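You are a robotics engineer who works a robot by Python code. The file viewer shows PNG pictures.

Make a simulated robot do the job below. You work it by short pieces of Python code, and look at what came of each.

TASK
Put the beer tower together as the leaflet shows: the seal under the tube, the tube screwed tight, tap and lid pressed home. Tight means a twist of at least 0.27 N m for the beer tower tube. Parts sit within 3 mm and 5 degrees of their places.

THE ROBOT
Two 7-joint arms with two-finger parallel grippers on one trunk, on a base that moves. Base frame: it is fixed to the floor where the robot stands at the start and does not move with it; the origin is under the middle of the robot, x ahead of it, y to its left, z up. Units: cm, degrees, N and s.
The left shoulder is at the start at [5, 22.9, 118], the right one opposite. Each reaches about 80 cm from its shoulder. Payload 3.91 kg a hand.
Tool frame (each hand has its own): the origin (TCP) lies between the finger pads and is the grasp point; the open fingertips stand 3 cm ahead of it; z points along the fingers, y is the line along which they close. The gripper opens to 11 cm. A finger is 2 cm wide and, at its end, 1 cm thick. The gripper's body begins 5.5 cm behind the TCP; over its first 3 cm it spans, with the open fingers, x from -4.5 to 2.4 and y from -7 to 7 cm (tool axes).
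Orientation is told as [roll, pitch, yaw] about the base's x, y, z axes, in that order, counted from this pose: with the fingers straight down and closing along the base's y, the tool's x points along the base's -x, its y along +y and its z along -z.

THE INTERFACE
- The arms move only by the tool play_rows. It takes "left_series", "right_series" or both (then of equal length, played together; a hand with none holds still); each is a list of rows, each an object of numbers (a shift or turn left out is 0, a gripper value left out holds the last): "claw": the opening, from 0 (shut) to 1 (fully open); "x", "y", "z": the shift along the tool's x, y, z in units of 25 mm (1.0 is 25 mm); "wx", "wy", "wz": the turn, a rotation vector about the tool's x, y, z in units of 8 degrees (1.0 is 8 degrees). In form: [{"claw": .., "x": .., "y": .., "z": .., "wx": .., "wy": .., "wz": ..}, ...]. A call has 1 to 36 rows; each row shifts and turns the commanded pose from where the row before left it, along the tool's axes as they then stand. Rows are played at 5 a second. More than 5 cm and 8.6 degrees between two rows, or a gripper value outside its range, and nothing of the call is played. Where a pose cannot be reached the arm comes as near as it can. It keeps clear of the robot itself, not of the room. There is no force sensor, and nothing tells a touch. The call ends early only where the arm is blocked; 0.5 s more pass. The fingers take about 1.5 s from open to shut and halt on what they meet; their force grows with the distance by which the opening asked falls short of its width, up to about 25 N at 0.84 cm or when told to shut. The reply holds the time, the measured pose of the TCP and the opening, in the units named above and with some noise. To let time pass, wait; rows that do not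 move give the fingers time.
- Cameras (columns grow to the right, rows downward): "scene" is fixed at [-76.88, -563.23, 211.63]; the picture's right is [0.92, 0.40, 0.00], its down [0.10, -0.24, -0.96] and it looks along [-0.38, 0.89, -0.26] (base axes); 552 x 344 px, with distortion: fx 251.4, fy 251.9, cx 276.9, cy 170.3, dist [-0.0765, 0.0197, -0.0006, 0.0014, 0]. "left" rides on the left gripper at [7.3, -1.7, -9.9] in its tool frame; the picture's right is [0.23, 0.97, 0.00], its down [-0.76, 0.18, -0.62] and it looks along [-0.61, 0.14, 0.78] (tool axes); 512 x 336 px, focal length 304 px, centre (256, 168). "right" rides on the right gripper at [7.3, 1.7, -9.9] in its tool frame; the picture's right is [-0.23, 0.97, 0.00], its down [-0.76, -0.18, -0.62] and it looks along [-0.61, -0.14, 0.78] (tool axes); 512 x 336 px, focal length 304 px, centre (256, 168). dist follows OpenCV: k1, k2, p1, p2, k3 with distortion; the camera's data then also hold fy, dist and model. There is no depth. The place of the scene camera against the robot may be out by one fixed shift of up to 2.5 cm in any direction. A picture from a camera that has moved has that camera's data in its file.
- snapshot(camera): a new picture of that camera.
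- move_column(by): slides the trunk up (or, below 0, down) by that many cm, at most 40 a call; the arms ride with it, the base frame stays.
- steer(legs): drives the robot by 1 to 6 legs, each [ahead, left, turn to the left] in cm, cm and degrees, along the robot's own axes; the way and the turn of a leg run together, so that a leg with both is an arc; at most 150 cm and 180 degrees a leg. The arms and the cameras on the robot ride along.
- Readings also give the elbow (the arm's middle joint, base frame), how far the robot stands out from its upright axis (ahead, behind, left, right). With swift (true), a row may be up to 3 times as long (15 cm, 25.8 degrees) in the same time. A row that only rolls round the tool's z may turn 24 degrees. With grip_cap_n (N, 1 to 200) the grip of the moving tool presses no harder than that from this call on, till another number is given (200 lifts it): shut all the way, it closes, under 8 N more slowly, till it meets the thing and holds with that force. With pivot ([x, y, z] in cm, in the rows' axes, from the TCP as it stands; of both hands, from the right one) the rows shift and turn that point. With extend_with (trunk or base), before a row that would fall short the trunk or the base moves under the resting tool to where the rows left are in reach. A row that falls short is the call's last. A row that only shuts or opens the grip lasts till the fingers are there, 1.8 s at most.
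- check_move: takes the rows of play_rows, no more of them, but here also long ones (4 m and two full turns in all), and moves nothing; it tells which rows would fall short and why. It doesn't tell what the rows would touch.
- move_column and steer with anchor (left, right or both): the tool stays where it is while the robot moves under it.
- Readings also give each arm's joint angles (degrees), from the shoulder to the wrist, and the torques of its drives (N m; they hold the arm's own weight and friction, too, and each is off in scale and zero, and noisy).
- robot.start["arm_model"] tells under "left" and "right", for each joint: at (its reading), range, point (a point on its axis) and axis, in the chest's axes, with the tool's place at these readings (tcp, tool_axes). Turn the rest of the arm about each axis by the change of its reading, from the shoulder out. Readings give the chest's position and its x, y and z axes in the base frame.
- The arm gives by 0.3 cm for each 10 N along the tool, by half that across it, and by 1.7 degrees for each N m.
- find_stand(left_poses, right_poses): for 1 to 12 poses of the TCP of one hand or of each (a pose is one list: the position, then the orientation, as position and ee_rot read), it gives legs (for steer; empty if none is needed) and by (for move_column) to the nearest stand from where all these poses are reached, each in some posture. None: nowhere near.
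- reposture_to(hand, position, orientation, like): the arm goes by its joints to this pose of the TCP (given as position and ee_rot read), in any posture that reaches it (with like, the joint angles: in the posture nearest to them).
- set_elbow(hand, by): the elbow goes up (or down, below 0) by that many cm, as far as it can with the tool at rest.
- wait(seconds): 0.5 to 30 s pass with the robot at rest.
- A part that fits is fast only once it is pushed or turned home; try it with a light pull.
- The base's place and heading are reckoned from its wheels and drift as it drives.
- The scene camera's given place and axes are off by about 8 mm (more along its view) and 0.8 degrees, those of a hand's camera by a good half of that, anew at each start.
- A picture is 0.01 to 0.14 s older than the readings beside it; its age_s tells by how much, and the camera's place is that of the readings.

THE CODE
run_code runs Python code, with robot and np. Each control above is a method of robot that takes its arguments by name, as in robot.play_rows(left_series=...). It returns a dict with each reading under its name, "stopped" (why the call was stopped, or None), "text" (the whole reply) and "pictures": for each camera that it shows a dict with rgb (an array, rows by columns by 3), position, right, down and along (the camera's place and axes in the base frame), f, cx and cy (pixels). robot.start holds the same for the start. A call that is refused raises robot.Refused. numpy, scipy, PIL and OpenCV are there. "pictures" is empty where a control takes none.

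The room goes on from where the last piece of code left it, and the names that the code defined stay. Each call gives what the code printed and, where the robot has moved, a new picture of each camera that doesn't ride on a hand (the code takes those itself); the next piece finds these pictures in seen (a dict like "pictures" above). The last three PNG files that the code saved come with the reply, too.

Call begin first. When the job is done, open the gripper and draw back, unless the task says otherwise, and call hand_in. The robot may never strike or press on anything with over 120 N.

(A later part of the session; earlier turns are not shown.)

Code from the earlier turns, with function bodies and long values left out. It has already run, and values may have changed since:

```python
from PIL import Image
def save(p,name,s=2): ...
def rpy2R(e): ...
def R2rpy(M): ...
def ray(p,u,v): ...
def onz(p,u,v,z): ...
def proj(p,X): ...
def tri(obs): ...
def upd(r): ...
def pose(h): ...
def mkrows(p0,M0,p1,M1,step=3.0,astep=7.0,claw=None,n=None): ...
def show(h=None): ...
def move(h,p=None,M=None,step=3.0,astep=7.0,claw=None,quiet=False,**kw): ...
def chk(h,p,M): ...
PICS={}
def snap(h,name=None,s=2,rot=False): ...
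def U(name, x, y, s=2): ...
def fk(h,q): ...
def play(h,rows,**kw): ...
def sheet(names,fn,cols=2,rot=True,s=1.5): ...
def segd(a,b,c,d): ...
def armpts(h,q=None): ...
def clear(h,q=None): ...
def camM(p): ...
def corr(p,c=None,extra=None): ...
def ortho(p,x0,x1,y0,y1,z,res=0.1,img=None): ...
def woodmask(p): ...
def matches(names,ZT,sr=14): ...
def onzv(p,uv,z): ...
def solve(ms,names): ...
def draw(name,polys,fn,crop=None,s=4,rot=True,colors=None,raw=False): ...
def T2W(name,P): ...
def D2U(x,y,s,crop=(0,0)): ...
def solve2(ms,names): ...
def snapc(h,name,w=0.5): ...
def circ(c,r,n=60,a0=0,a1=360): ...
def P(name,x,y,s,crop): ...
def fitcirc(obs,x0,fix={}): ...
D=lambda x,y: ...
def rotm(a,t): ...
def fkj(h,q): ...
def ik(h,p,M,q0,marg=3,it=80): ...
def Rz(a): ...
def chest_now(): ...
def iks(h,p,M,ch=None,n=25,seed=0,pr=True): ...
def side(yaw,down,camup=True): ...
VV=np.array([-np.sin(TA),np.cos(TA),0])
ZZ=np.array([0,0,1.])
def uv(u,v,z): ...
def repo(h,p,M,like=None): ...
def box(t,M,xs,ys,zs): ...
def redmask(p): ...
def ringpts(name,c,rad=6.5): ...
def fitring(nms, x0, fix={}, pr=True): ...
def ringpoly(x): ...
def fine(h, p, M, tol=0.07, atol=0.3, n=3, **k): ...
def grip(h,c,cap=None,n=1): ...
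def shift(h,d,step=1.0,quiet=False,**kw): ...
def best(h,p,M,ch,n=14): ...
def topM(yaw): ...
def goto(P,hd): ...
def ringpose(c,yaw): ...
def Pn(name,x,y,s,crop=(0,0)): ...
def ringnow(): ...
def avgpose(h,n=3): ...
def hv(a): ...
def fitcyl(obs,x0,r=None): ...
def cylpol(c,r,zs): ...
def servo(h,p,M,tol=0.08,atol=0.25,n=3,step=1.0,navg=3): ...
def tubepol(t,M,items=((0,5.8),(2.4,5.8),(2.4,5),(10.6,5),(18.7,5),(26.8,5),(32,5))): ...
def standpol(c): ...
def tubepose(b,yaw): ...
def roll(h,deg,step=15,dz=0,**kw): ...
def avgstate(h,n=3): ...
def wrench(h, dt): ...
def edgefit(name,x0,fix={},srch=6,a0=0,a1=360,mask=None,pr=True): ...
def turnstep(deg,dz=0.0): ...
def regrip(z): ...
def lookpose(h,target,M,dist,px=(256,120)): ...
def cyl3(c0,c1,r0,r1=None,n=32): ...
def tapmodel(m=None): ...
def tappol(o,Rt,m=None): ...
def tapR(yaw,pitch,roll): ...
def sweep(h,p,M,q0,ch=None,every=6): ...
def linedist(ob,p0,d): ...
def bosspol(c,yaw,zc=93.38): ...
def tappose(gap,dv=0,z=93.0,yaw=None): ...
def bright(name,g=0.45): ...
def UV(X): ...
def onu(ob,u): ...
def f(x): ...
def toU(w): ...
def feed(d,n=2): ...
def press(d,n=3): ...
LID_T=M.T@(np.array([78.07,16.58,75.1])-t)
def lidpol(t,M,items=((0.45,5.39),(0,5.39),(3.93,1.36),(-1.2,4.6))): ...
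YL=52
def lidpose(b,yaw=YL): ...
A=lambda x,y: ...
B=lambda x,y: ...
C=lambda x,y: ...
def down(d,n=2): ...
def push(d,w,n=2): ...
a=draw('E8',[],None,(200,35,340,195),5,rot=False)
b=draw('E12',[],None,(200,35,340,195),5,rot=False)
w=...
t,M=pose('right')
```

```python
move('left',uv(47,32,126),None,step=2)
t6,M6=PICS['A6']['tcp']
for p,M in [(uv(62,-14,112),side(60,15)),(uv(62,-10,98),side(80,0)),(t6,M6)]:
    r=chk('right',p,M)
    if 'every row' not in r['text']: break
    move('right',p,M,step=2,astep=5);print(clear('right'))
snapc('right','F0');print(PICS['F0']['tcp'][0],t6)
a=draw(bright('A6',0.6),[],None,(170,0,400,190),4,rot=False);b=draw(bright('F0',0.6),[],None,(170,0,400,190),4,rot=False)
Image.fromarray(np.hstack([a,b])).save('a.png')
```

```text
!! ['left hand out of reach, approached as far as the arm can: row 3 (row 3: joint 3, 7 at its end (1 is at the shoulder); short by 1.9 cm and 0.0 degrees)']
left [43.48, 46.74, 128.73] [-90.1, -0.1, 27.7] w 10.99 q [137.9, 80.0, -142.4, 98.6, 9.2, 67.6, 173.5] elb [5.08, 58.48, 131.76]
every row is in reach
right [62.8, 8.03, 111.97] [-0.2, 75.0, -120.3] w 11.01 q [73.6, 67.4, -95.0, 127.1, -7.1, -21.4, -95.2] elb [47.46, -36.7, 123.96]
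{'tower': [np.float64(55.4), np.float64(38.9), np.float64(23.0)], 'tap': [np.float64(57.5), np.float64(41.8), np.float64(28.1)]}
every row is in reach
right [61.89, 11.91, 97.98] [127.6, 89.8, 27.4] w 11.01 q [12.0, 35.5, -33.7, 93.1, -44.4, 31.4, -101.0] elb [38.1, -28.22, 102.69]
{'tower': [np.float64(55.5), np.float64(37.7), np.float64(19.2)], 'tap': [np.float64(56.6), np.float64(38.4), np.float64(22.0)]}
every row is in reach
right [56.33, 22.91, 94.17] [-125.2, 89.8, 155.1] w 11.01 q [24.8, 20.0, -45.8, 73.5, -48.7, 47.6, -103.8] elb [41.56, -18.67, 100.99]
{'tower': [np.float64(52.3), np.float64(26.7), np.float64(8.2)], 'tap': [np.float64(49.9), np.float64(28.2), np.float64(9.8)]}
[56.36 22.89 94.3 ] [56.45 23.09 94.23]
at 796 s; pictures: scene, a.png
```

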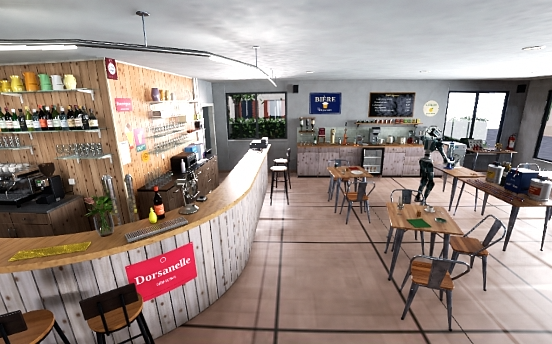

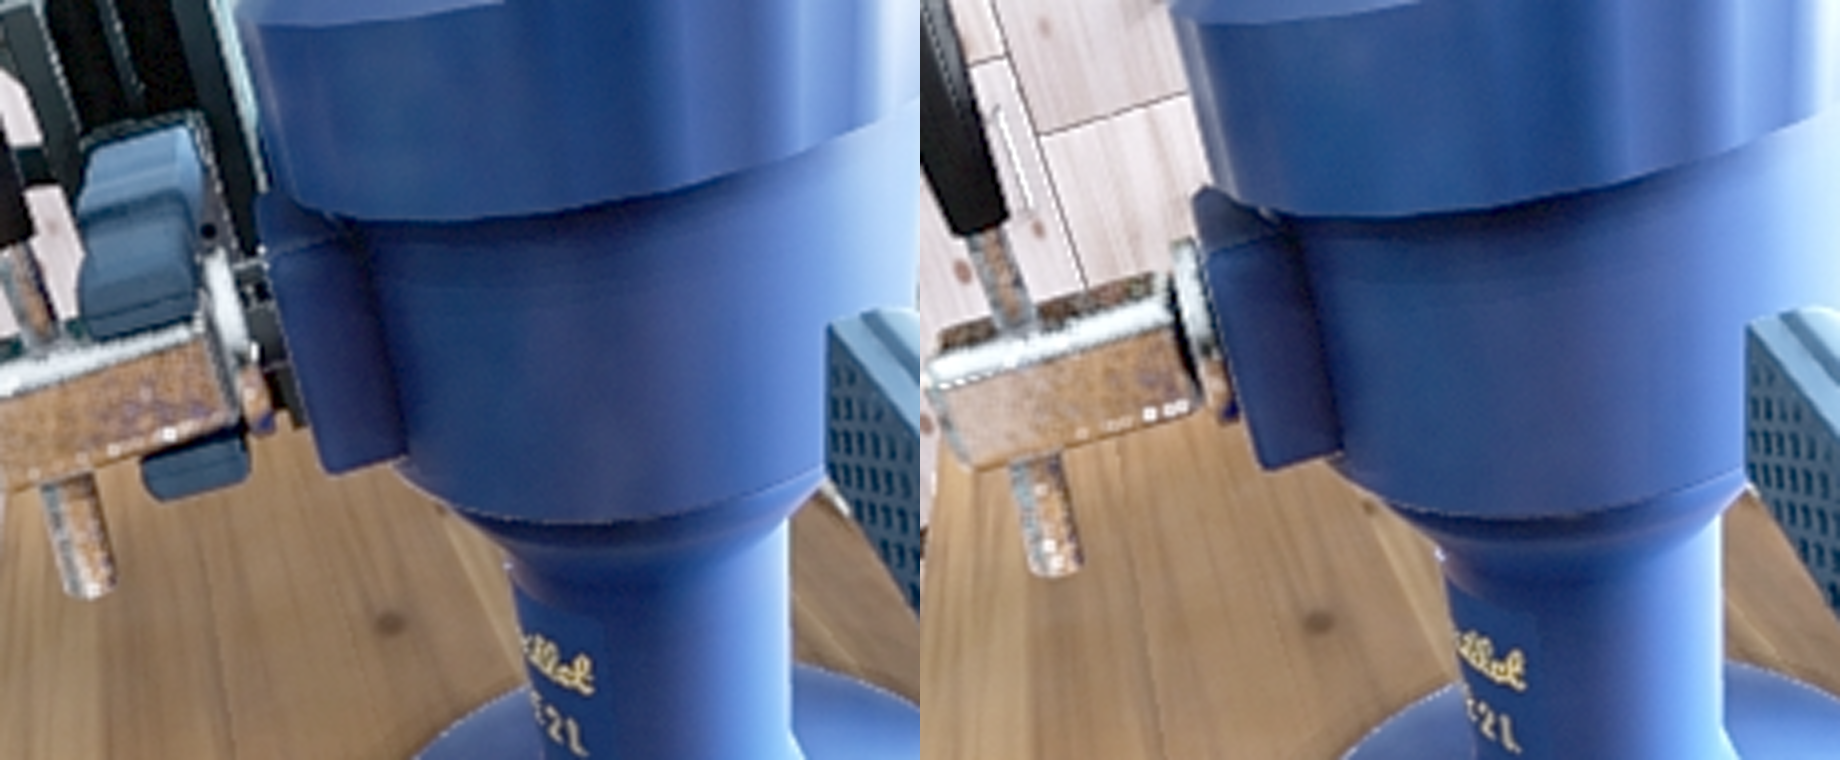

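```python
shift('right',-VV*14+ZZ*6,1.5)
goto(uv(-8,0,0),20);print(clear('left'),clear('right'))
p=uv(38,-8,112);M=side(52,-22)
r=chk('right',p,M)
if 'every row' in r['text']: move('right',p,M,step=2)
snapc('right','FIN');snapc('left','FINL',0)
draw('FIN',[],'a.png',s=3,rot=False)
im=PICS['FINL']['rgb'];save(np.ascontiguousarray(np.rot90(im,-1)),'b.png',2);show()
```

```text
right [61.23, 9.96, 100.01] [-111.1, 89.8, 169.3] w 11.01 q [22.2, 38.7, -36.7, 84.3, -41.6, 56.8, -97.8] elb [42.14, -28.31, 104.82]
[-7.91, -2.72, 19.9] None [-7.88, -2.88, 127.52]
{'tower': [np.float64(66.0), np.float64(43.7), np.float64(31.1)], 'tap': [np.float64(65.0), np.float64(48.7), np.float64(37.4)]} {'tower': [np.float64(74.5), np.float64(49.8), np.float64(33.7)], 'tap': [np.float64(71.6), np.float64(47.7), np.float64(30.0)]}
every row is in reach
right [38.23, 5.43, 112.05] [179.5, 68.2, 51.6] w 11.01 q [-3.2, 13.9, -20.6, 117.4, -49.1, 6.5, -116.4] elb [6.85, -29.08, 97.07]
left [22.22, 38.83, 128.81] [-90.1, -0.1, 27.7] w 10.99 q [139.8, 79.6, -144.1, 98.5, 9.7, 67.7, 173.6] elb [-16.32, 50.73, 131.61]
right [38.23, 5.43, 112.05] [179.5, 68.2, 51.6] w 11.01 q [-3.2, 13.9, -20.6, 117.4, -49.1, 6.5, -116.4] elb [6.85, -29.08, 97.07]
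at 804 s; pictures: scene, a.png, b.png
```

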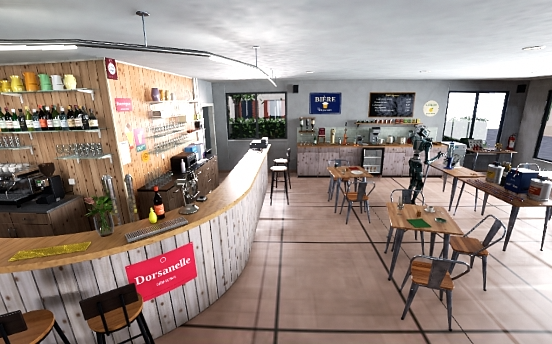

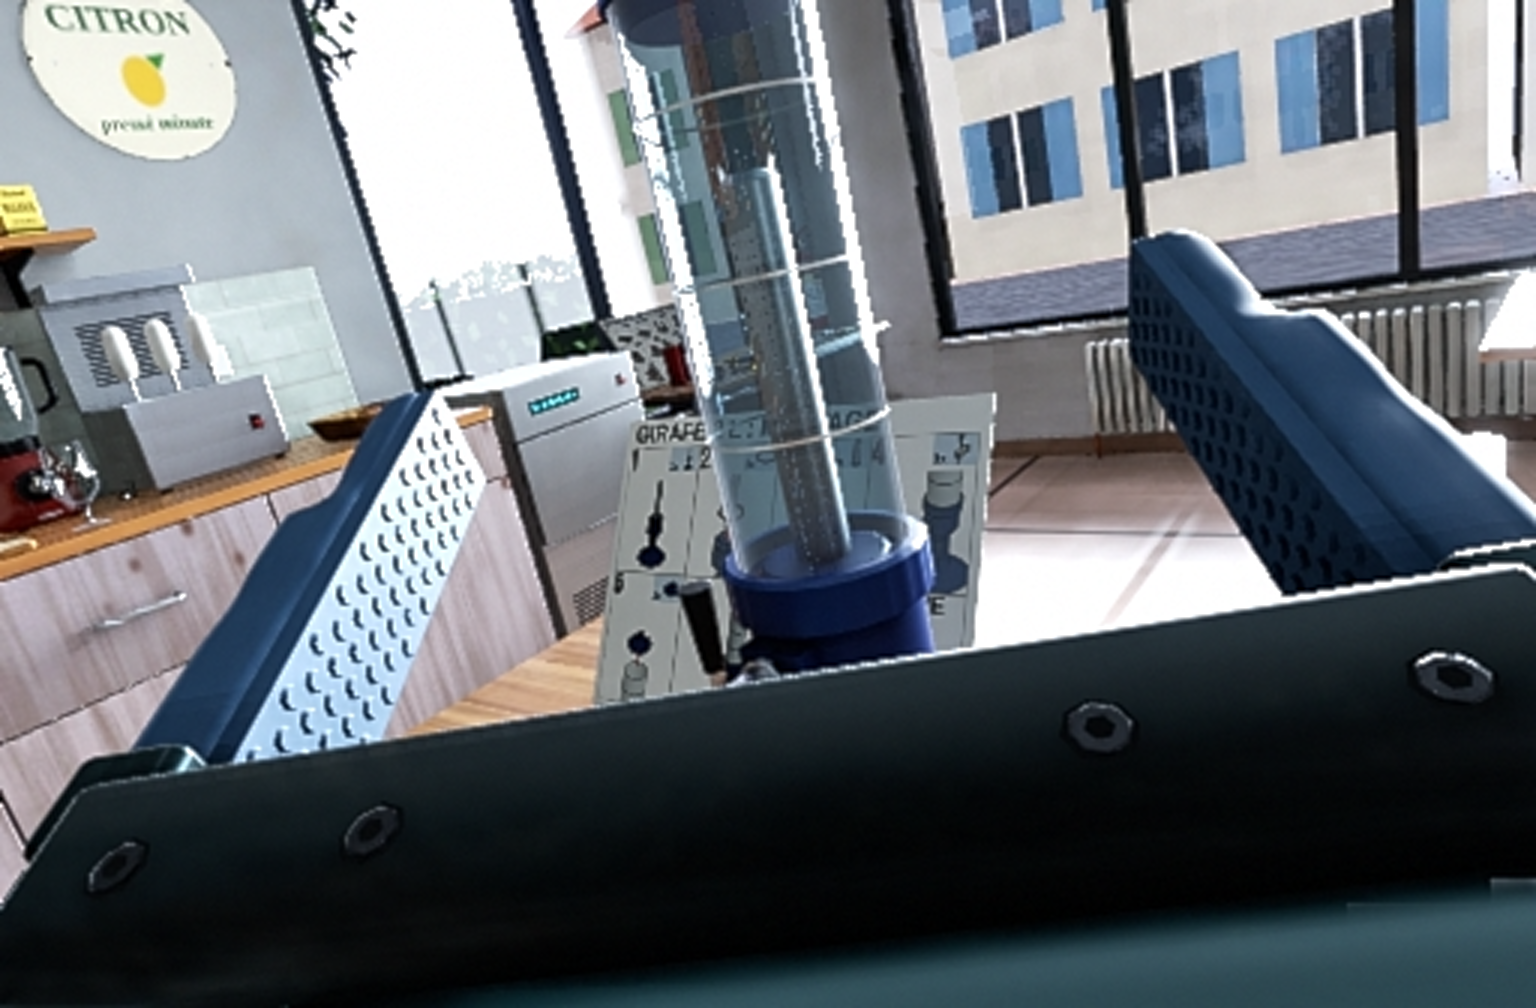

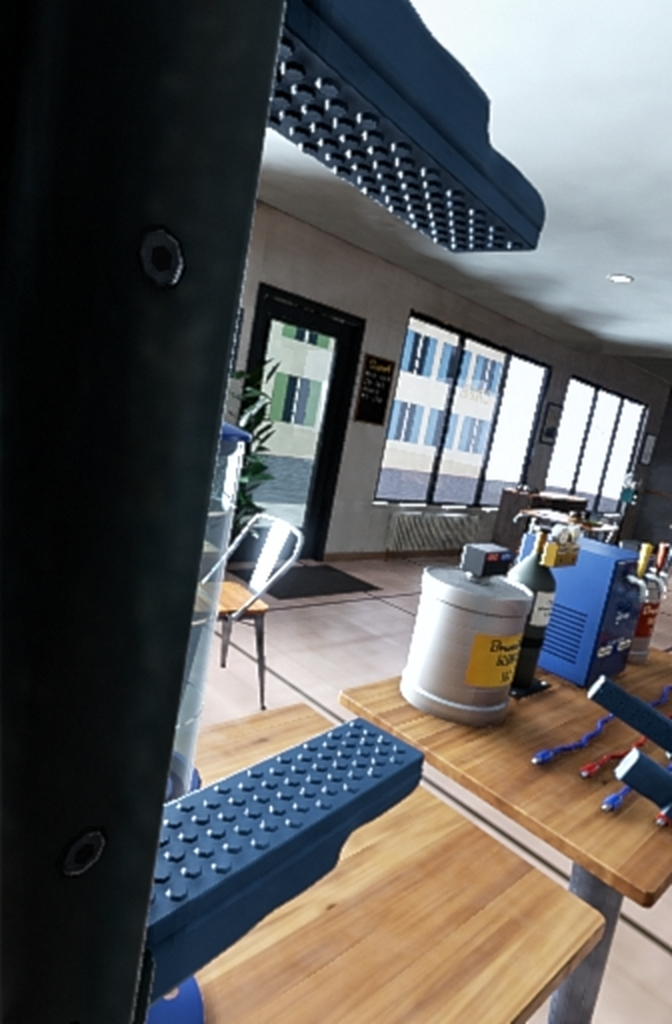

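Request:
hand_in()

```text
Handed in.
```

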